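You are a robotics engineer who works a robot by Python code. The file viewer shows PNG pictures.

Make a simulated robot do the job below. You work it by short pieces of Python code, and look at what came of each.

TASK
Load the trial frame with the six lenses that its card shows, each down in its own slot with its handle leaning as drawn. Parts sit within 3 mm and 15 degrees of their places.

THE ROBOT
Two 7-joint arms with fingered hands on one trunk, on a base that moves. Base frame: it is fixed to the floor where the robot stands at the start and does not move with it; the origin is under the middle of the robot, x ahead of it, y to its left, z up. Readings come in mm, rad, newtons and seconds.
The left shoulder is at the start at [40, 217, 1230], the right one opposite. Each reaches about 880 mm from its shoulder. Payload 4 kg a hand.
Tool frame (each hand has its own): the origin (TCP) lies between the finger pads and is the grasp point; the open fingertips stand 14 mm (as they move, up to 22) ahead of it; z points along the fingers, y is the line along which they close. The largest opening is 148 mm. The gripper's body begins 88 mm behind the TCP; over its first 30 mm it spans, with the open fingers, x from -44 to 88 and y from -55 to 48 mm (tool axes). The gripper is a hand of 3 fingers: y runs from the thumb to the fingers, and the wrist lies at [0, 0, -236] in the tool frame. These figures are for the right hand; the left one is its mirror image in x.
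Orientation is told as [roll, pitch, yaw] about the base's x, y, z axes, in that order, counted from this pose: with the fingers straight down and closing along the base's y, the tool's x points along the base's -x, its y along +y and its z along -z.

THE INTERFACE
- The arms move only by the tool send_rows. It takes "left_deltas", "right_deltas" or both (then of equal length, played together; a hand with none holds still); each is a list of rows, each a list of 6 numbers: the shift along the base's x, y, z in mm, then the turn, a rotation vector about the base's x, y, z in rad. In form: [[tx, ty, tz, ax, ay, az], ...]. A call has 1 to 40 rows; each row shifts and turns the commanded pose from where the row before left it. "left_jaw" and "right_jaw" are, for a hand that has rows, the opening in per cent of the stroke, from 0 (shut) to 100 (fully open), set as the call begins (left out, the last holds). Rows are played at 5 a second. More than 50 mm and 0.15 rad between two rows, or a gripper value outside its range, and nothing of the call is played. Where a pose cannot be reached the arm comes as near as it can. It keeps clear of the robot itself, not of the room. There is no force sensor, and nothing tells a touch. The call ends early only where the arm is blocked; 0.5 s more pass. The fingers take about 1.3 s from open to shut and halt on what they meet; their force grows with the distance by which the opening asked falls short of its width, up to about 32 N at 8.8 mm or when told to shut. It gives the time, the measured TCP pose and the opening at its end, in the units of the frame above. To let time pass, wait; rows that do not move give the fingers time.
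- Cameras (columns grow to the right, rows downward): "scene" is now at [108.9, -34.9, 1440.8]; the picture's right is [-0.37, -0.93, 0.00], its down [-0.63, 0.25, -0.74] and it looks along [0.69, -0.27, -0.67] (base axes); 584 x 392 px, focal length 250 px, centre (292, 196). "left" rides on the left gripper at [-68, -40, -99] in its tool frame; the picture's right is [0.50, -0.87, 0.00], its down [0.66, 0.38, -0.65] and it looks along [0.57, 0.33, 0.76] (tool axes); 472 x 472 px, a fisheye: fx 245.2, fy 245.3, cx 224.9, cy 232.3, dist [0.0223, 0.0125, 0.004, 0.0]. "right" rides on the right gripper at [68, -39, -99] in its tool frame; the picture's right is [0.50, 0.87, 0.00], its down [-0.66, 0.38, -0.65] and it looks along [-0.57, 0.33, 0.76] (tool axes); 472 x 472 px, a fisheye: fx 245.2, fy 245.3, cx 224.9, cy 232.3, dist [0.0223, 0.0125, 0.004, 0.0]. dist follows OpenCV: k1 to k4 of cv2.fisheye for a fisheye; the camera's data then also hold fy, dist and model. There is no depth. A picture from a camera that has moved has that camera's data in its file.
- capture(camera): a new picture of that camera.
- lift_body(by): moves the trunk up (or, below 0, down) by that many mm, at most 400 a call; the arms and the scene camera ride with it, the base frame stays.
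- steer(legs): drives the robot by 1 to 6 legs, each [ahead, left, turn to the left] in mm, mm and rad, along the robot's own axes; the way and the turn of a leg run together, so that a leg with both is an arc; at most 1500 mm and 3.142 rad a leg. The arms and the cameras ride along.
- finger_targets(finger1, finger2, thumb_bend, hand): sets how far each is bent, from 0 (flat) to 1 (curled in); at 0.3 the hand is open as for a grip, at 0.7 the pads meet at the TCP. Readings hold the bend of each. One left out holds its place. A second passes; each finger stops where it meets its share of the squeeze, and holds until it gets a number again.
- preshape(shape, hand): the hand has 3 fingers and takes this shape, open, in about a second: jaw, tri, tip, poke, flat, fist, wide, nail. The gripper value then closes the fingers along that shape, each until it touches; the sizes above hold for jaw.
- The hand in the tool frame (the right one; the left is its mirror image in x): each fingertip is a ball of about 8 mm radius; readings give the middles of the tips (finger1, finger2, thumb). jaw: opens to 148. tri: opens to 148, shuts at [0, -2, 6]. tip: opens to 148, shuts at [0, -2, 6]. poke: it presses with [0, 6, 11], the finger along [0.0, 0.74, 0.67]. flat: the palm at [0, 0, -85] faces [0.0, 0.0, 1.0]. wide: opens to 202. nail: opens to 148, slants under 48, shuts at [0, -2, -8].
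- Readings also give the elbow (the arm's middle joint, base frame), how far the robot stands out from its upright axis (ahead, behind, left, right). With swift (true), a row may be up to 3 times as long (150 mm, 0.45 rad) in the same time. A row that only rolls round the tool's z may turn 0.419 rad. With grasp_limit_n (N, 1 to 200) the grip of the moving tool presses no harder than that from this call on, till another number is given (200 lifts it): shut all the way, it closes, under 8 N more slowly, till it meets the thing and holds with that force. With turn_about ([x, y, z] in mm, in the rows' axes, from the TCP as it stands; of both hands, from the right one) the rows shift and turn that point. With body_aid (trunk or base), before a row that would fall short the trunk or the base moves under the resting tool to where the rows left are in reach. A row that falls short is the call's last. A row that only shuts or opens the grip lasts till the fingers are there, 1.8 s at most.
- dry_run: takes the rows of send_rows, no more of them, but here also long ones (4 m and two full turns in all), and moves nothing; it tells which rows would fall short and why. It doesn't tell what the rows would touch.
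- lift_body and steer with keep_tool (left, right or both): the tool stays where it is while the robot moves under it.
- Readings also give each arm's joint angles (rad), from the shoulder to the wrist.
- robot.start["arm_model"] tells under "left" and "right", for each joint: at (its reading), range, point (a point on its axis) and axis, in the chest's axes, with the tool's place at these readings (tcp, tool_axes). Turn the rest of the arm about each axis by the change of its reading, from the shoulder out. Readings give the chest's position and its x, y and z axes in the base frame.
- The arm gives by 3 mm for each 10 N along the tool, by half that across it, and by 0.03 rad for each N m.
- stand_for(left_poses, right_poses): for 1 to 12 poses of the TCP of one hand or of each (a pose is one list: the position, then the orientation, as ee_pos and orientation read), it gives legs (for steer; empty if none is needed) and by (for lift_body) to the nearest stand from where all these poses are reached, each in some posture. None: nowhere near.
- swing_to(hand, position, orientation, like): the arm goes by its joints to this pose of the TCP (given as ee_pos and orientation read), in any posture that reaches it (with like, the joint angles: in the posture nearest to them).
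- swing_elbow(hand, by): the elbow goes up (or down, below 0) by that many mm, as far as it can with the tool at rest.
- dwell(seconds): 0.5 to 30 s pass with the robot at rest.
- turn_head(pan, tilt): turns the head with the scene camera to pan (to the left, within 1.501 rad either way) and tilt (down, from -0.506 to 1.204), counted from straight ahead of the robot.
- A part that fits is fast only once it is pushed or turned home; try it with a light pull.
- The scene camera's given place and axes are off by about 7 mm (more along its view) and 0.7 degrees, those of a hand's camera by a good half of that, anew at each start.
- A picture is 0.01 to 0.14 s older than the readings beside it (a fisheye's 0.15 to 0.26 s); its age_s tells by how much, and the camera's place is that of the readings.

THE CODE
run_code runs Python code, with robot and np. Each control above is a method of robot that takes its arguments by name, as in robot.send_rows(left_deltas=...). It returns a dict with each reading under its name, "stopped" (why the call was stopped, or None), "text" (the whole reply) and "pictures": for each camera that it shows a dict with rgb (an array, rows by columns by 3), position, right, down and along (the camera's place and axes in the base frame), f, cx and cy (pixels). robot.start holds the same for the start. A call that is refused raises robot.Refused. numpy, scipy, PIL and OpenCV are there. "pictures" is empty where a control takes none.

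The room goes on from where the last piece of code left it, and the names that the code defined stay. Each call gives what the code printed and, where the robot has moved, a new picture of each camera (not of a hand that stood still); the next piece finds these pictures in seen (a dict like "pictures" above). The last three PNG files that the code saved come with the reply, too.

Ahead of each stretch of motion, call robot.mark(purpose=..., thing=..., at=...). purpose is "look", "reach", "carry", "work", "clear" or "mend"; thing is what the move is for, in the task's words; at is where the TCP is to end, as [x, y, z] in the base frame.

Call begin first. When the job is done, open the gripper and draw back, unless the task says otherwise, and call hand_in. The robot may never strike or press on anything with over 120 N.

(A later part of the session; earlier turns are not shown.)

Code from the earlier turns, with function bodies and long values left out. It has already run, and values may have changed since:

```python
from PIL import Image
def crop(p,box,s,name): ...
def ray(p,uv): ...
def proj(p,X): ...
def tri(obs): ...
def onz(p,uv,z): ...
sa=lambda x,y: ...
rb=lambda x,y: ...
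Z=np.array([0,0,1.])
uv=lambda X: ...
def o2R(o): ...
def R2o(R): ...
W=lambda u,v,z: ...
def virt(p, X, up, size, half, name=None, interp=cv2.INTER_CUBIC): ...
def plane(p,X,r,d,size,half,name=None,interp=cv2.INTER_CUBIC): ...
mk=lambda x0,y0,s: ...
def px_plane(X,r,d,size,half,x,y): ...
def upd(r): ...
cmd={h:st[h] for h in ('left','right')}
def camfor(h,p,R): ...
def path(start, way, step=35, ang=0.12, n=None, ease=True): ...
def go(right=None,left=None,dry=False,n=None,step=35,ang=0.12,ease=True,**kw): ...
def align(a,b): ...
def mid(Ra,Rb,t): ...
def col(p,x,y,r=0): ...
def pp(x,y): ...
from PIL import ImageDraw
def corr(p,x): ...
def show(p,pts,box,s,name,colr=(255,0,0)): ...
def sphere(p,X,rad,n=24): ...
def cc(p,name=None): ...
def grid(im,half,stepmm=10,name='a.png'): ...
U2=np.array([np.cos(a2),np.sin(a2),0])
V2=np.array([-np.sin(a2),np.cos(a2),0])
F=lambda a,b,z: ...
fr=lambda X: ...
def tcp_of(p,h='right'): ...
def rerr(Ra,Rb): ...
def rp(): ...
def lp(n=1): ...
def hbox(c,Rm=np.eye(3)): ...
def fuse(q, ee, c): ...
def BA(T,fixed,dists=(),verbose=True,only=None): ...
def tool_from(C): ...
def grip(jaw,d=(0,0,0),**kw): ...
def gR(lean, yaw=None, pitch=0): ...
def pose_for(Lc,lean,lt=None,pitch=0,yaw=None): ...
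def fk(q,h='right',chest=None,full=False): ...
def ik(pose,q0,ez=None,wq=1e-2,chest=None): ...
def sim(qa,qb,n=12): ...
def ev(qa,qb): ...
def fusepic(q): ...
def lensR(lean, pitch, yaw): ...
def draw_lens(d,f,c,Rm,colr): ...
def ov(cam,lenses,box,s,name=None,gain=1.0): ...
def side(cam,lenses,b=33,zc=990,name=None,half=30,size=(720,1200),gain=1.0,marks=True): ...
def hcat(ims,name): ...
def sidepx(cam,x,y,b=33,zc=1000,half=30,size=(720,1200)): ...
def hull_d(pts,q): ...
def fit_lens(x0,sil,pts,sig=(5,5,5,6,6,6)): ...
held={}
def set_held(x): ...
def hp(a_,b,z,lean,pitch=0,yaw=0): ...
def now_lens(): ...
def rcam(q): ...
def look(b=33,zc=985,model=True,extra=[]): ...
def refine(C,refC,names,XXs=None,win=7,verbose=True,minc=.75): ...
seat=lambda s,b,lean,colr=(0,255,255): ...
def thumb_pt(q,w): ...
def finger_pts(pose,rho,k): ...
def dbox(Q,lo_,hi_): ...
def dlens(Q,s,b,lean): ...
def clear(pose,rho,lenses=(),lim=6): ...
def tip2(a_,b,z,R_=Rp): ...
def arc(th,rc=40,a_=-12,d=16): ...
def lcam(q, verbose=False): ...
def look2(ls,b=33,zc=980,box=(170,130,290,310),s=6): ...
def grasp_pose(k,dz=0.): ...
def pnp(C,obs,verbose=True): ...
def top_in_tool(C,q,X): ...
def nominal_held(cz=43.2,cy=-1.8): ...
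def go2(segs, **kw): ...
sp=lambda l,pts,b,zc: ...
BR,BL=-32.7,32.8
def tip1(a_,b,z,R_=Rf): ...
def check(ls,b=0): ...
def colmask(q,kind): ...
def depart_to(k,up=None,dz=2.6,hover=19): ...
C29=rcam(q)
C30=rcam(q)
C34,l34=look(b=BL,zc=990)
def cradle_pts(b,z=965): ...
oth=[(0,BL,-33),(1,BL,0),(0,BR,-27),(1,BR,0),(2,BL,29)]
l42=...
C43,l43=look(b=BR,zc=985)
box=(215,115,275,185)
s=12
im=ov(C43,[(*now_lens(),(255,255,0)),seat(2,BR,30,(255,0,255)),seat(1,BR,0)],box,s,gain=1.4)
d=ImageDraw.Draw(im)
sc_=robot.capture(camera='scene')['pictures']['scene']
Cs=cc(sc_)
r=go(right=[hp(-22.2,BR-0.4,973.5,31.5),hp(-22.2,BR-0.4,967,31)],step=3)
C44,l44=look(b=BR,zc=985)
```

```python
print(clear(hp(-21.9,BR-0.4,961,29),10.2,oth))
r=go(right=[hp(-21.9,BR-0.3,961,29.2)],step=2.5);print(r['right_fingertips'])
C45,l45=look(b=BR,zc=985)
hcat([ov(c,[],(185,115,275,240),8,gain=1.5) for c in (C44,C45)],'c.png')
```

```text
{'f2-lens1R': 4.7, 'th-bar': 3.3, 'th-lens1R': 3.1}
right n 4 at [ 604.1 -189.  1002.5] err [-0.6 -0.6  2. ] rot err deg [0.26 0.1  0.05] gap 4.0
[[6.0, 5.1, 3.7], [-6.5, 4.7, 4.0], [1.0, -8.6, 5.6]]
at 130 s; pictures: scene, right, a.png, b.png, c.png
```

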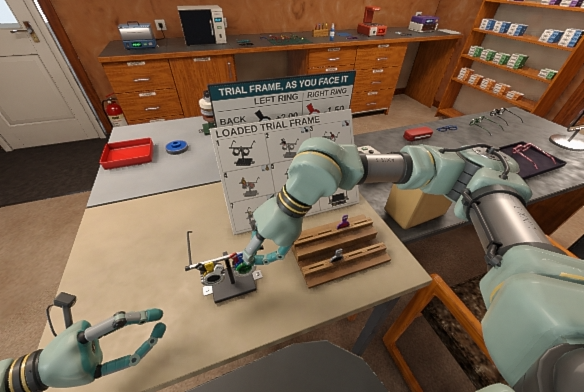

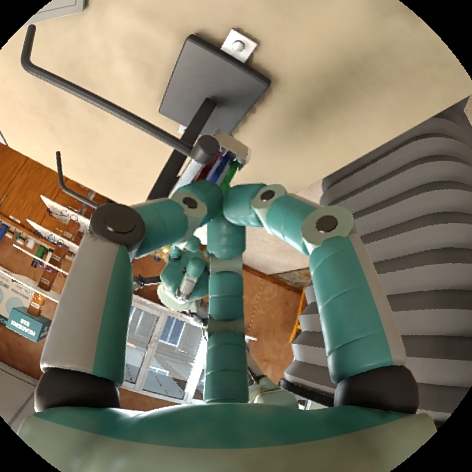

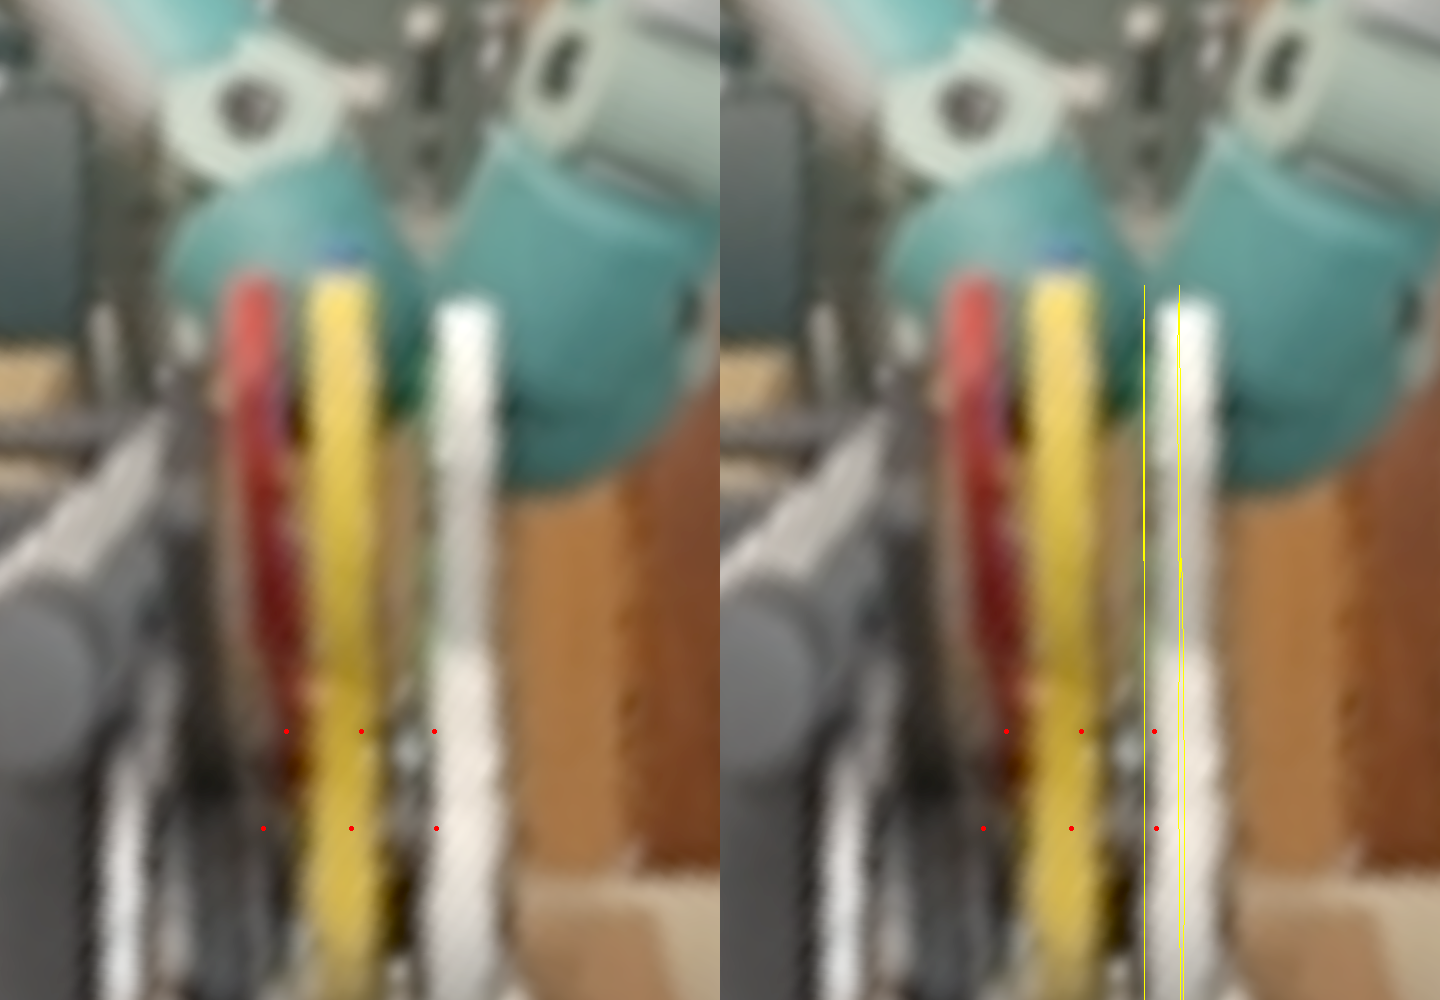

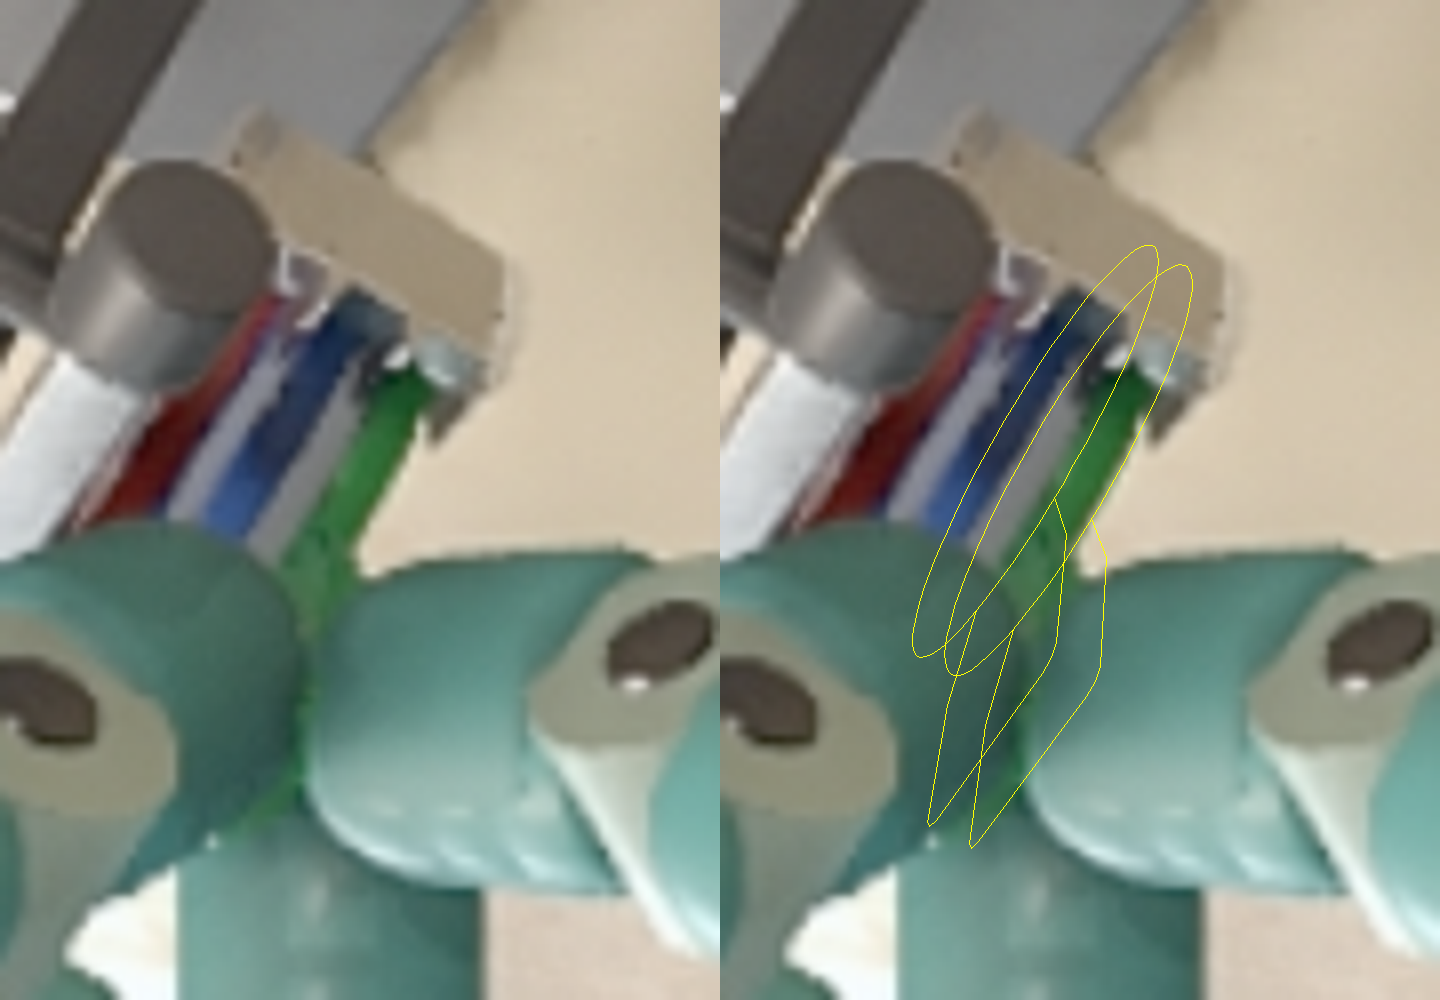

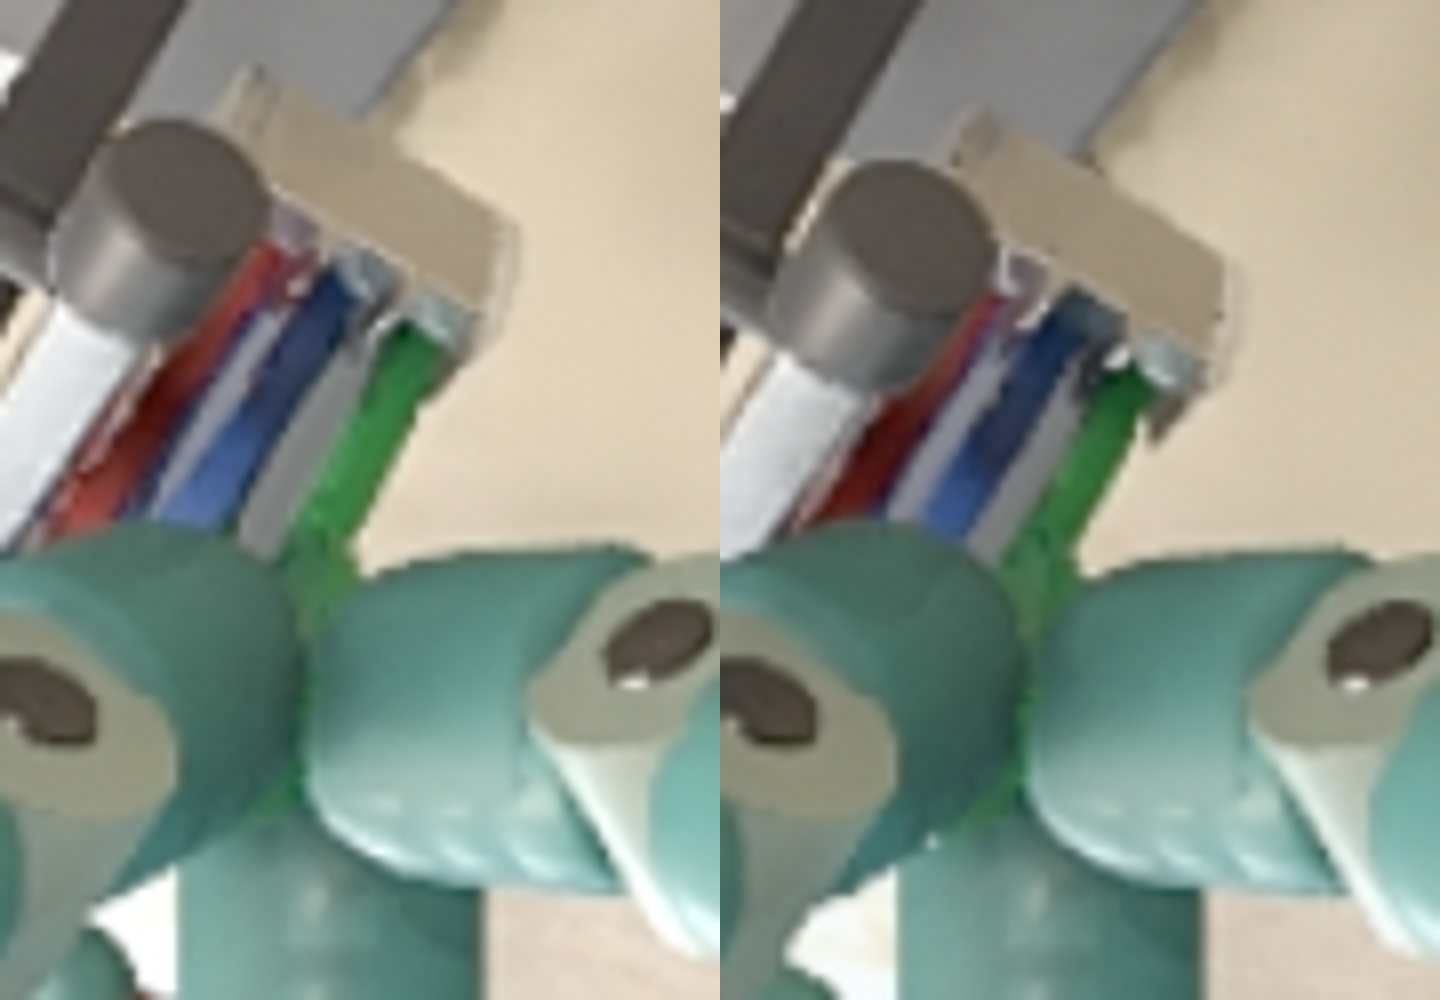

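```python
robot.mark(purpose='clear',thing='green lens',at=[float(x) for x in cmd['right'][0]+Z*3.5])
r=grip(9,tuple(Z*3.5))
C46,l46=look(b=BR,zc=985,model=False,extra=[seat(2,BR,29)])
```

```text
gap 14.2 [[9.4, 7.1, 3.9], [-9.5, 6.3, 3.9], [0.1, -14.5, 5.9]] [0.69, 0.69, 0.66] [ 606.5 -187.9 1003.1] None
at 131 s; pictures: scene, right, a.png, b.png
```

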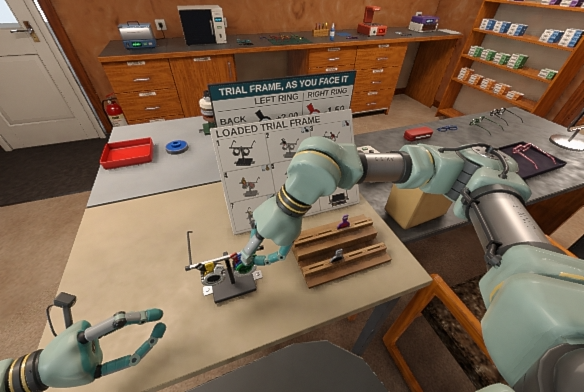

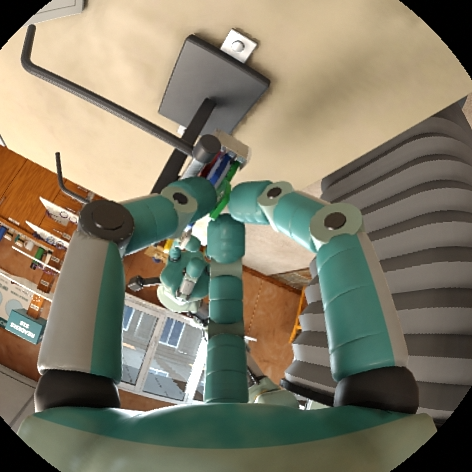

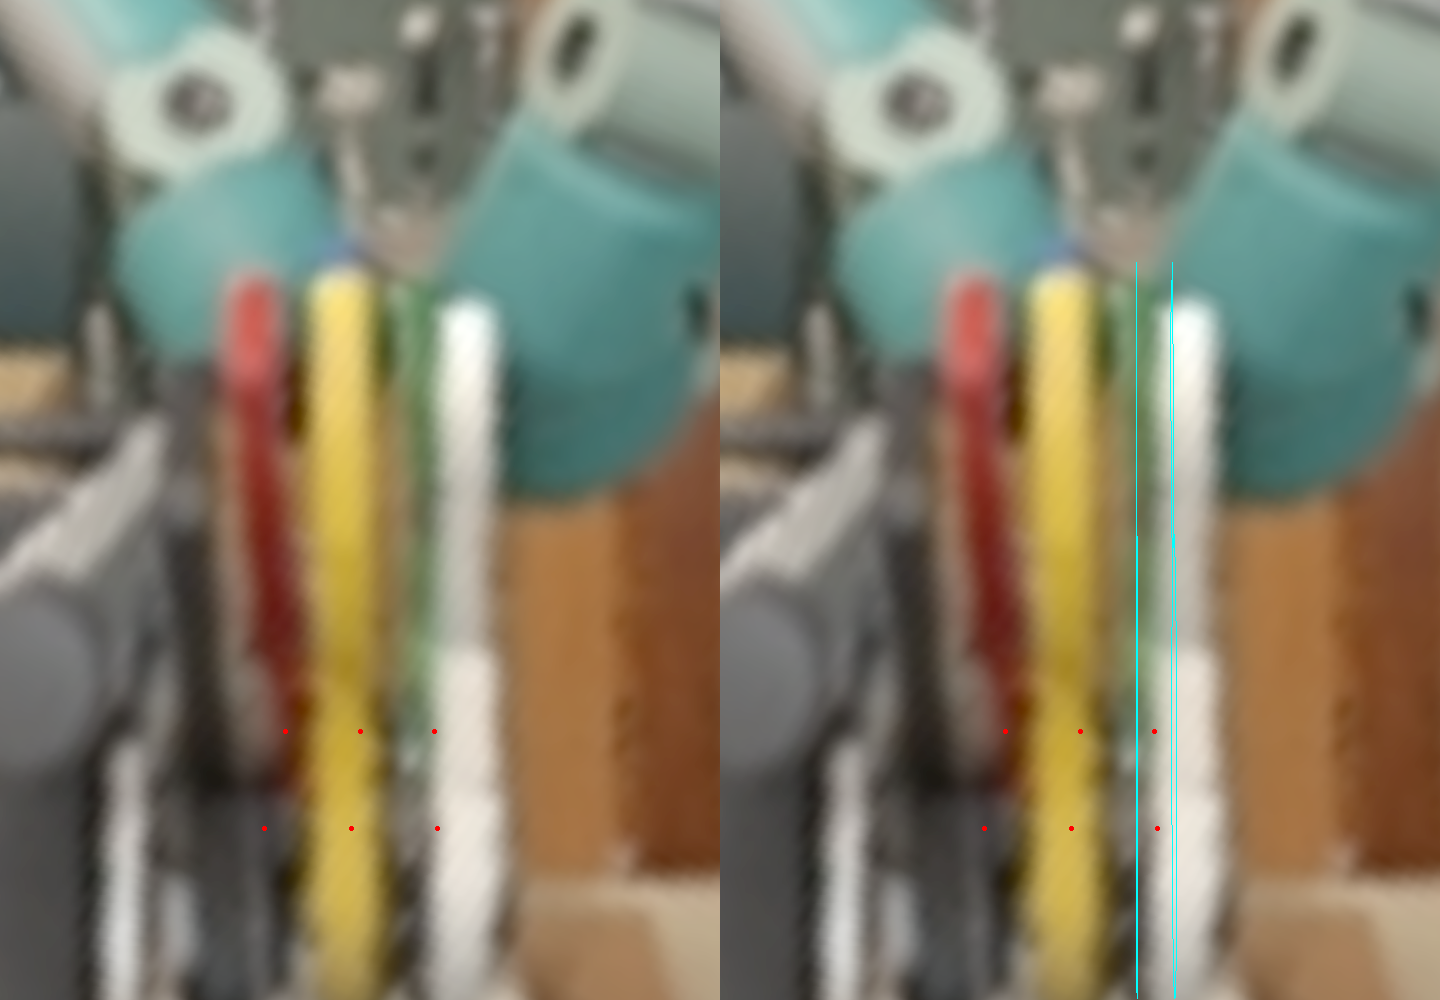

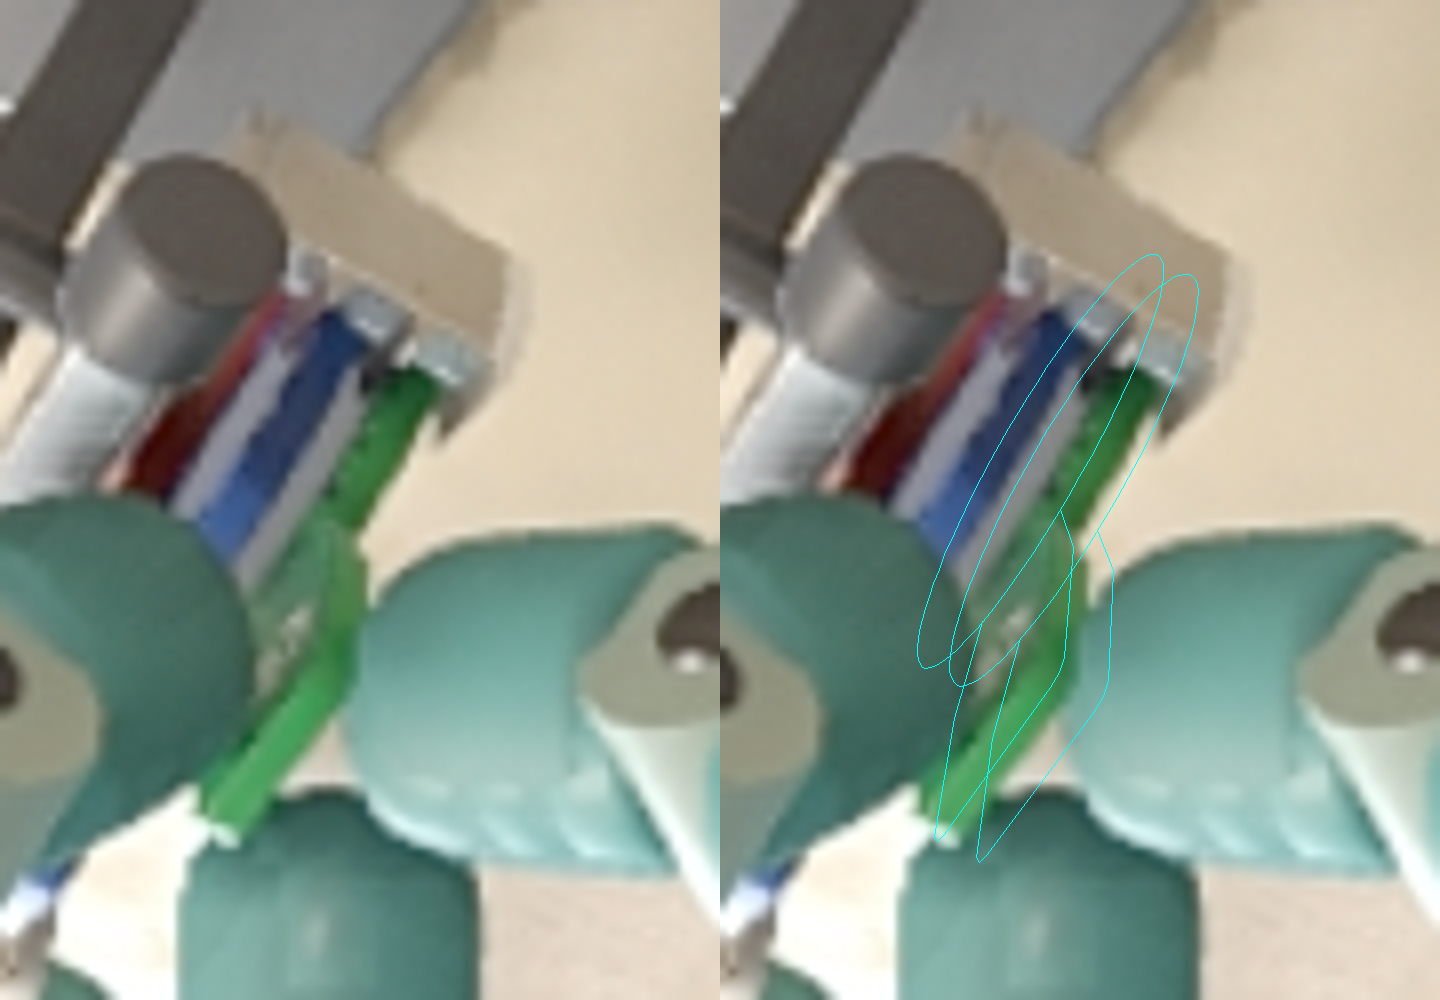

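```python
p0,R0_=cmd['right']
endp=F(-85,-150,1085)
robot.mark(purpose='clear',thing='green lens',at=[float(x) for x in endp])
w1=[(p0+Z*14-U2*0.7,R0_)];w2=[(p0+Z*34-U2*1.5-V2*3,R0_),(F(-45,-90,1068),mid(R0_,gR(0),.45)),(endp,gR(5))]
rows=path(cmd['right'],w1,step=5,ease=False)+path(w1[0],w2,step=30)
t=robot.dry_run(right_deltas=rows)['text'];print(t)
r=go2([(w1,5,False)])
r=go2([(w2,30,True)],right_jaw=30)
S6=[seat(0,BL,-33),seat(1,BL,0),seat(2,BL,29),seat(0,BR,-27),seat(1,BR,0),seat(2,BR,31)]
l47,Cs47=check(S6)
C47=rcam(rp())
```

```text
every row is in reach
right fingertips at the last pose, as now bent (base frame): [[578.0, -188.0, 1080.0], [576.0, -170.0, 1082.0], [597.0, -176.0, 1080.0]]
n 3 at [ -24.8  -55.3 1017.2] err [ 0.  -0.2 -0.8] gap 13.5 [[12.0, 7.7, 5.8], [-11.4, 7.0, 6.3], [-0.1, -15.0, 6.0]] 
n 8 at [ -86.4 -149.7 1085.7] err [-1.4  0.3  0.7] gap 44.8 [[26.6, 14.2, 6.0], [-25.9, 15.1, 6.2], [-0.4, -30.5, 5.2]]
at 134 s; pictures: scene, right, b.png, c.png
```

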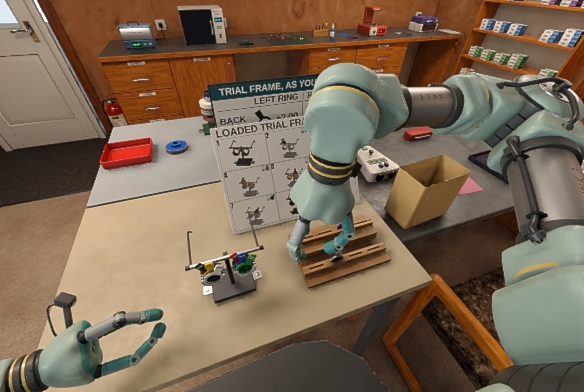

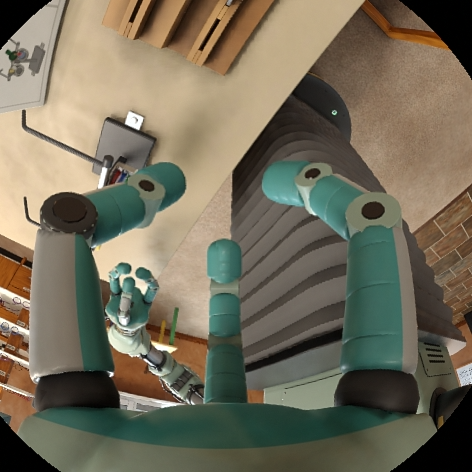

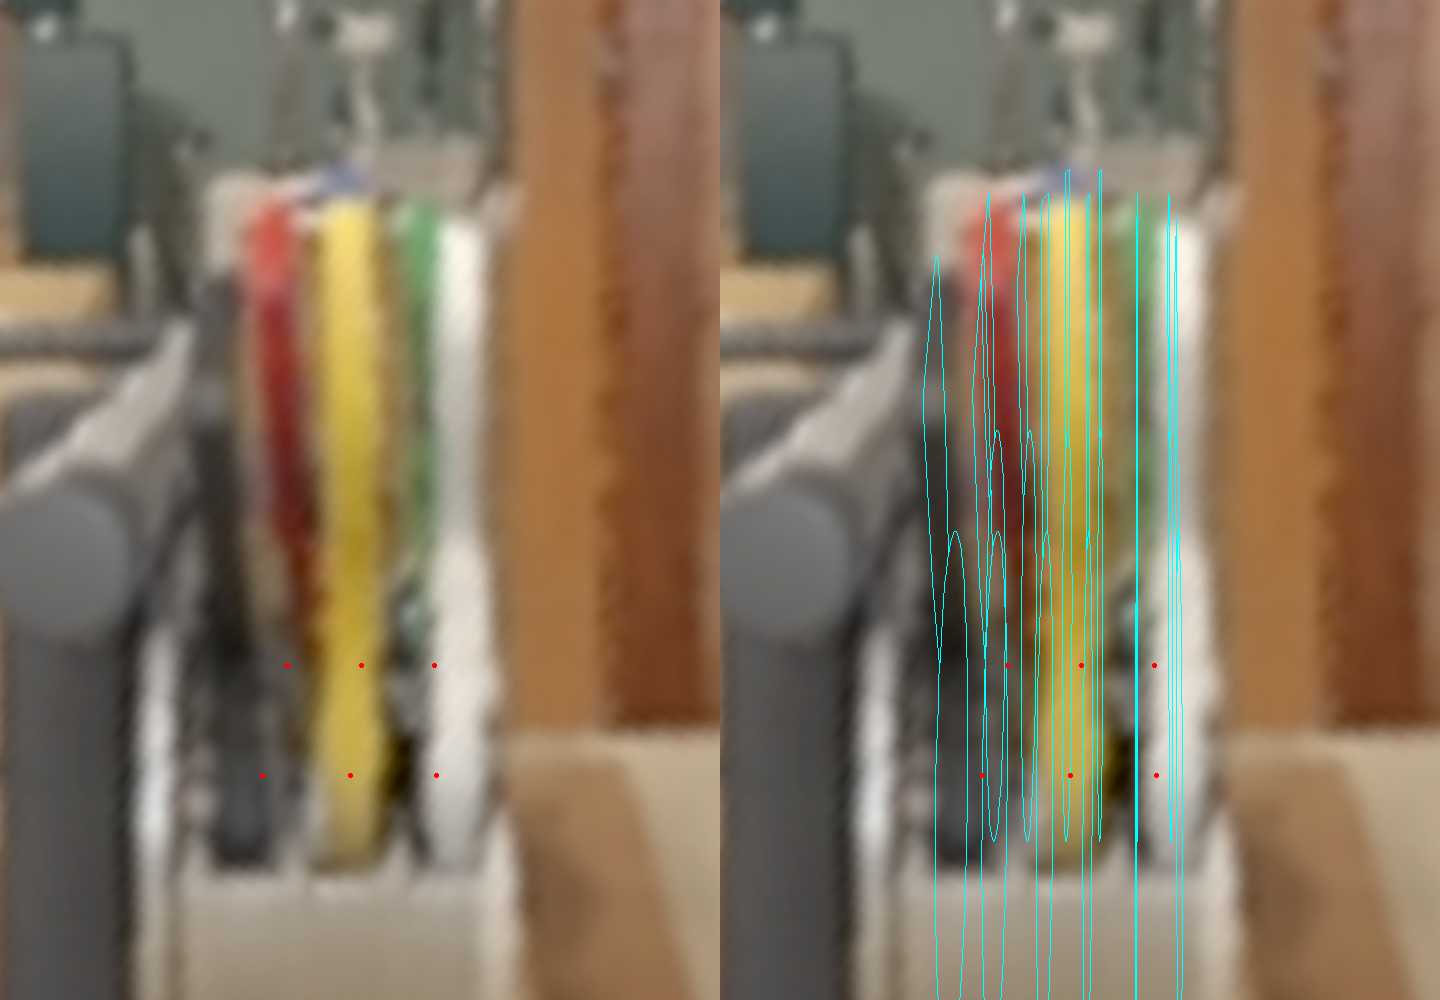

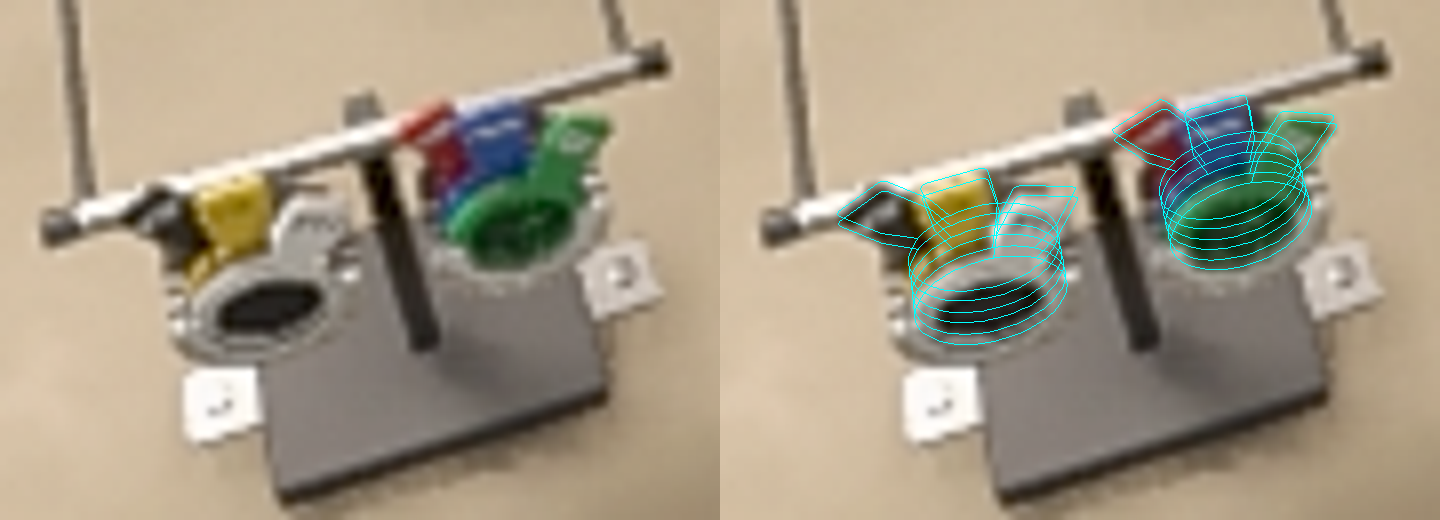

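```python
s0=robot.start['pictures']['scene']
crop(s0,(200,65,370,240),7,'a.png')
hcat([Image.fromarray(c['rgb']).crop((0,0,130,240)).rotate(0).resize((650,1200),Image.BICUBIC) for c in (C29,C30)],'b.png')
import glob,os;print(sorted(glob.glob('*.png')))
# height of each handle top in the side view over time (creep check)
hcat([side(x,[],b=0,zc=995,half=20,gain=1.4,size=(450,400),marks=False) for x in (l34,l42,l47)],'c.png')
```

```text
['a.png', 'b.png', 'c.png']
at 134 s; pictures: a.png, b.png, c.png
```

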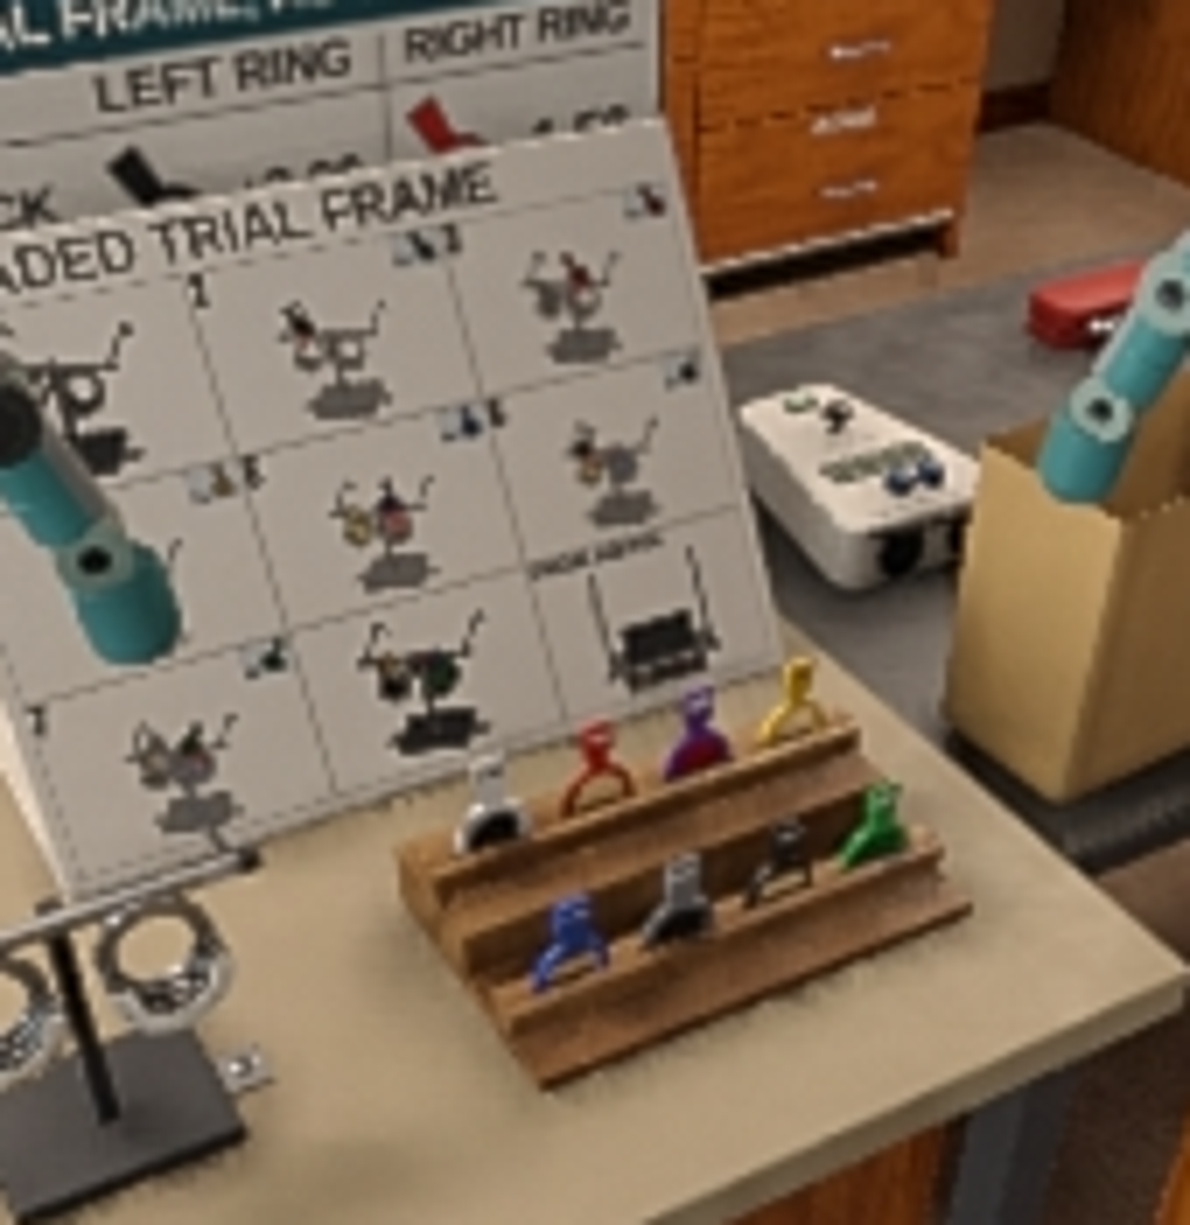

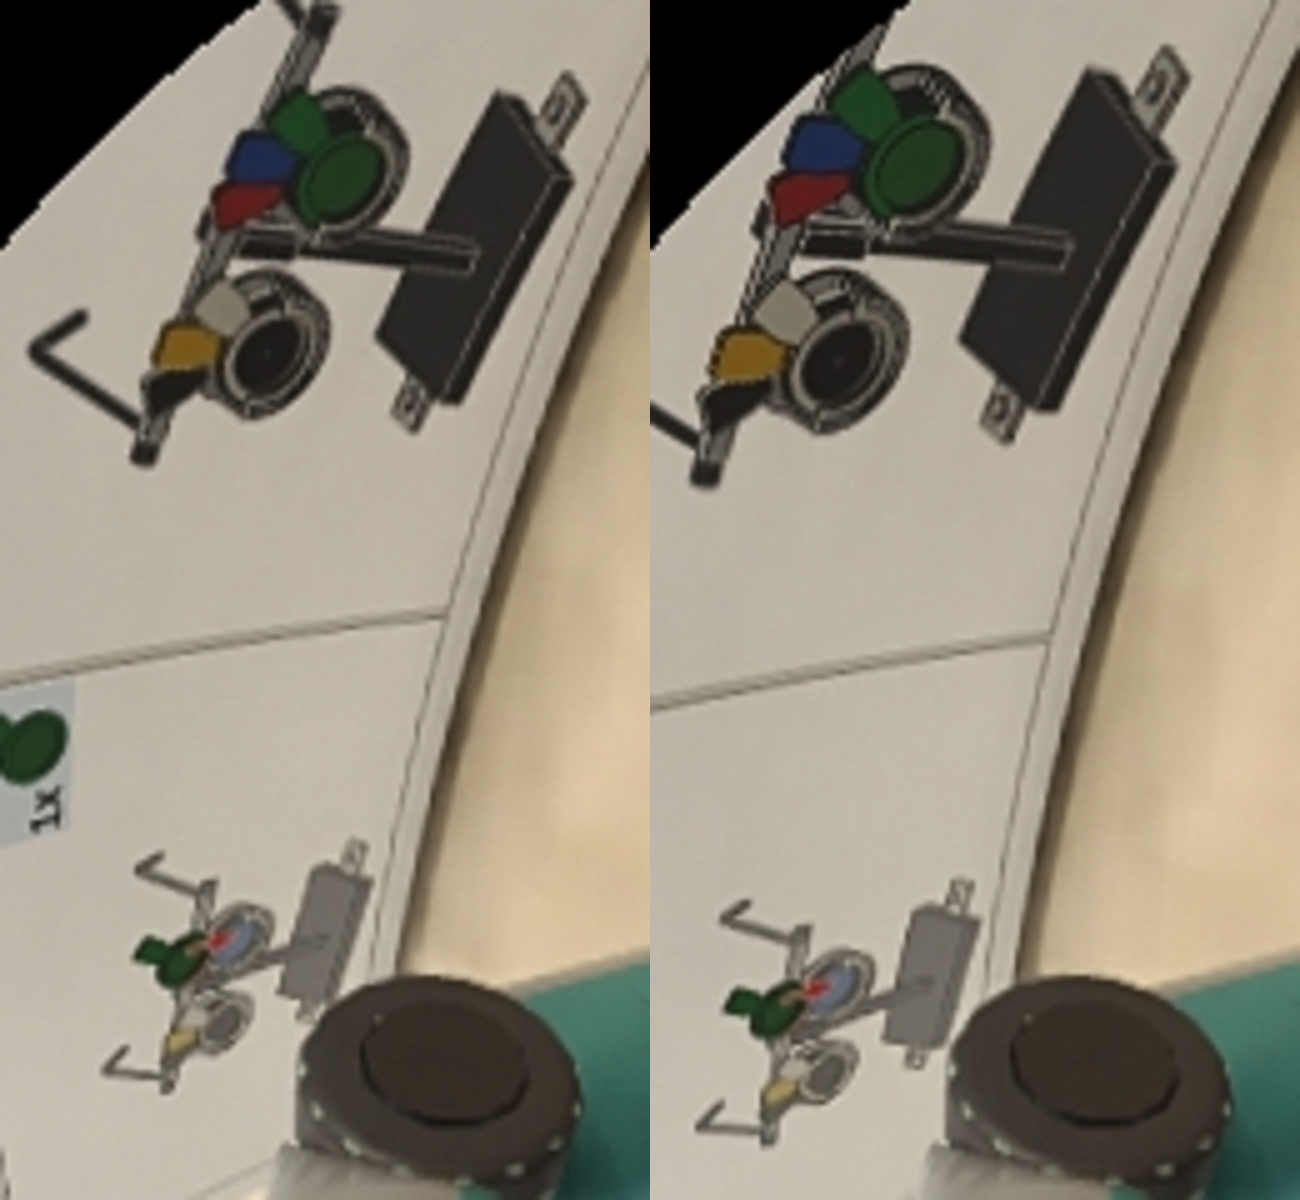

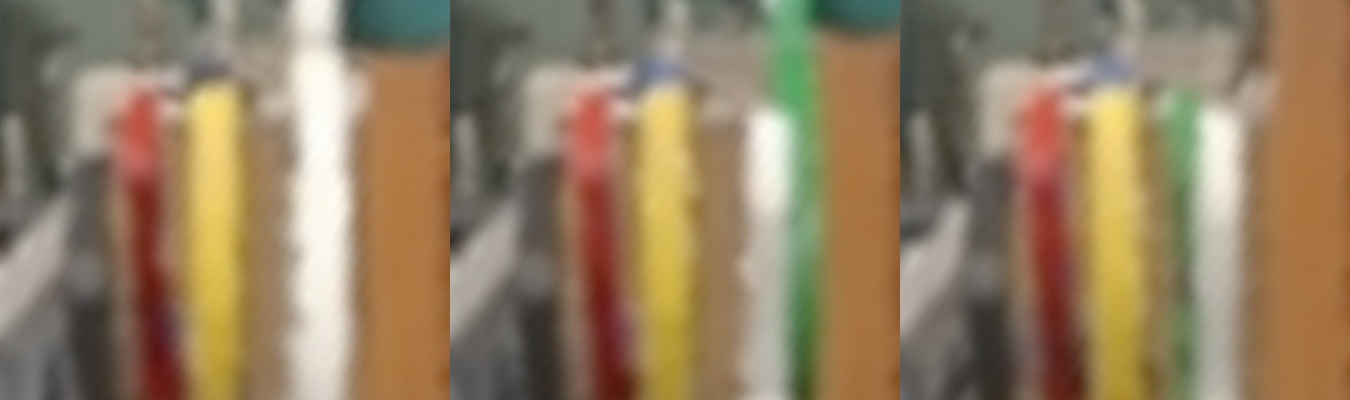

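```python
pl,Rl=cmd['left'];pr,Rr=cmd['right']
print(fr(pl),np.array([U2,V2,Z])@Rl)
L=[(pl+V2*25+Z*45-U2*10,Rl),(pl+V2*80+Z*110-U2*45,Rl)]
Rg=[(pr-V2*50+Z*30-U2*40,gR(0))]
# lowest open fingertip of the left hand at its start
for tip in ([71,41,6],[-71,41,6],[0,-82,6]): print(fr(pl+Rl@np.array(tip)))
t=go(right=Rg,left=L,dry=True,step=28);print(t)
```

```text
[-72.7 142.6 964.3] [[-0.98348172 -0.0328496   0.17800173]
 [-0.18051484  0.10549331 -0.97789854]
 [ 0.01334559 -0.99387729 -0.10968058]]
[-142.8  128.3  923.8]
[ -3.2 153.9 921.9]
[ -69.   128.1 1045.1]
every row is in reach
left fingertips at the last pose, as now bent (base frame): [[507.0, 185.0, 1067.0], [484.0, 177.0, 1068.0], [496.0, 179.0, 1088.0]]
right fingertips at the last pose, as now bent (base frame): [[541.0, -262.0, 1109.0], [533.0, -210.0, 1109.0], [581.0, -229.0, 1109.0]]
at 134 s; pictures: scene
```

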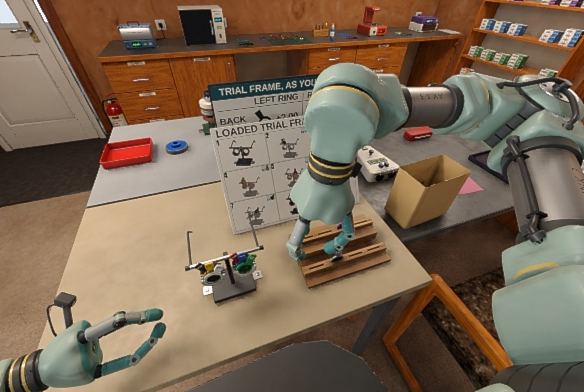

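```python
robot.mark(purpose='clear',thing='trial frame',at=[float(x) for x in Rg[-1][0]])
r=go(right=Rg,left=L,step=28,right_jaw=100,left_jaw=100)
sc_=robot.capture(camera='scene')['pictures']['scene'];sc_['cam']='scene';Cs=cc(sc_)
hcat([ov(Cs,[],(180,240,270,305),8,gain=1.4),ov(Cs,S6,(180,240,270,305),8,gain=1.4)],'c.png')
ql=lp(4);CL=cc(ql,'left')
x,y=proj(CL,F(-15,0,980))[0];x=int(x);y=int(y);box=(x-45,y-45,x+45,y+45)
hcat([ov(CL,[],box,8,gain=1.3),ov(CL,S6,box,8,gain=1.3)],'a.png')
```

```text
right n 8 at [ 499.4 -330.4 1114.3] err [-0.3  0.1 -0.7] rot err deg [ 0.18  0.34 -0.12] gap 147.7
left n 8 at [ 521.    93.6 1075.2] err [2.2 1.9 0.9] rot err deg [-0.16 -0.16  0.24] gap 147.1
at 137 s; pictures: scene, right, left, c.png, a.png
```

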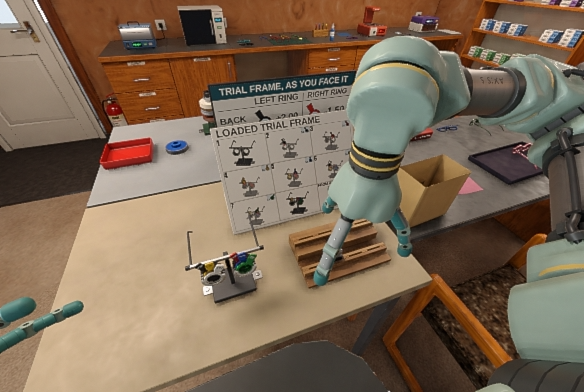

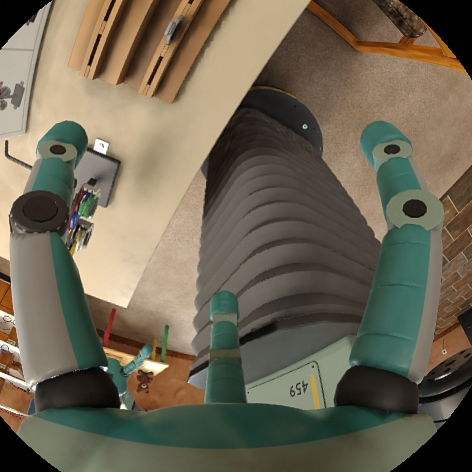

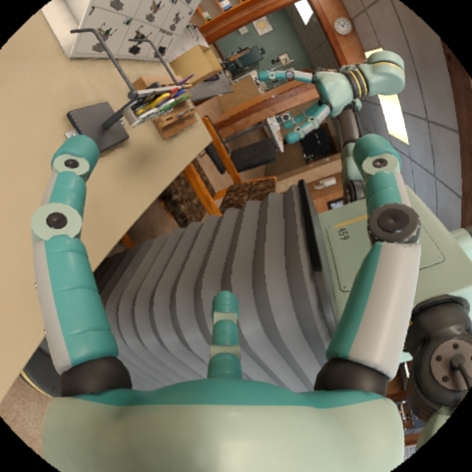

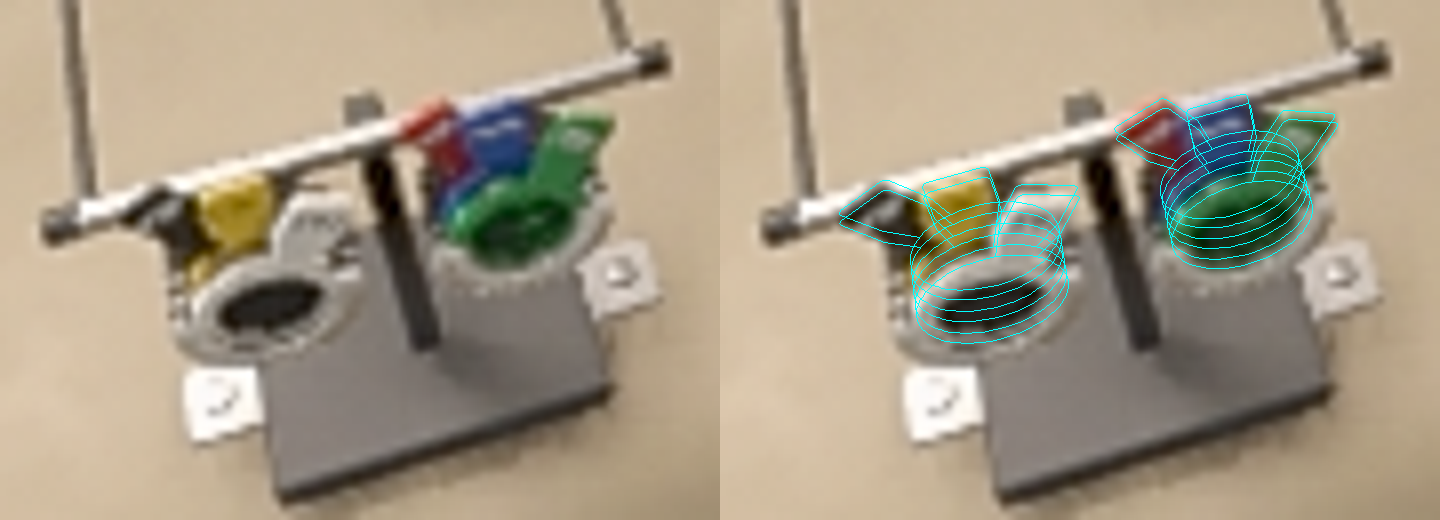

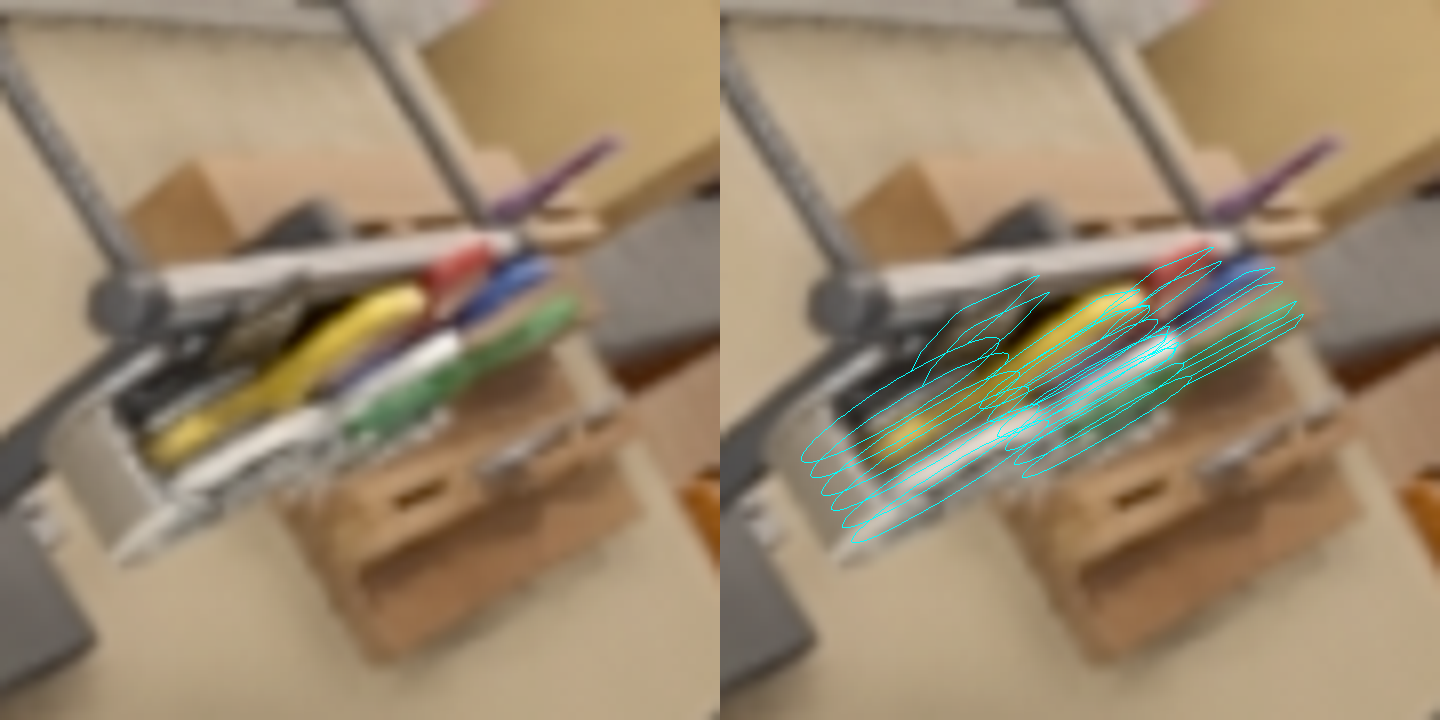

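Request:
hand_in()

```text
Handed in.
```

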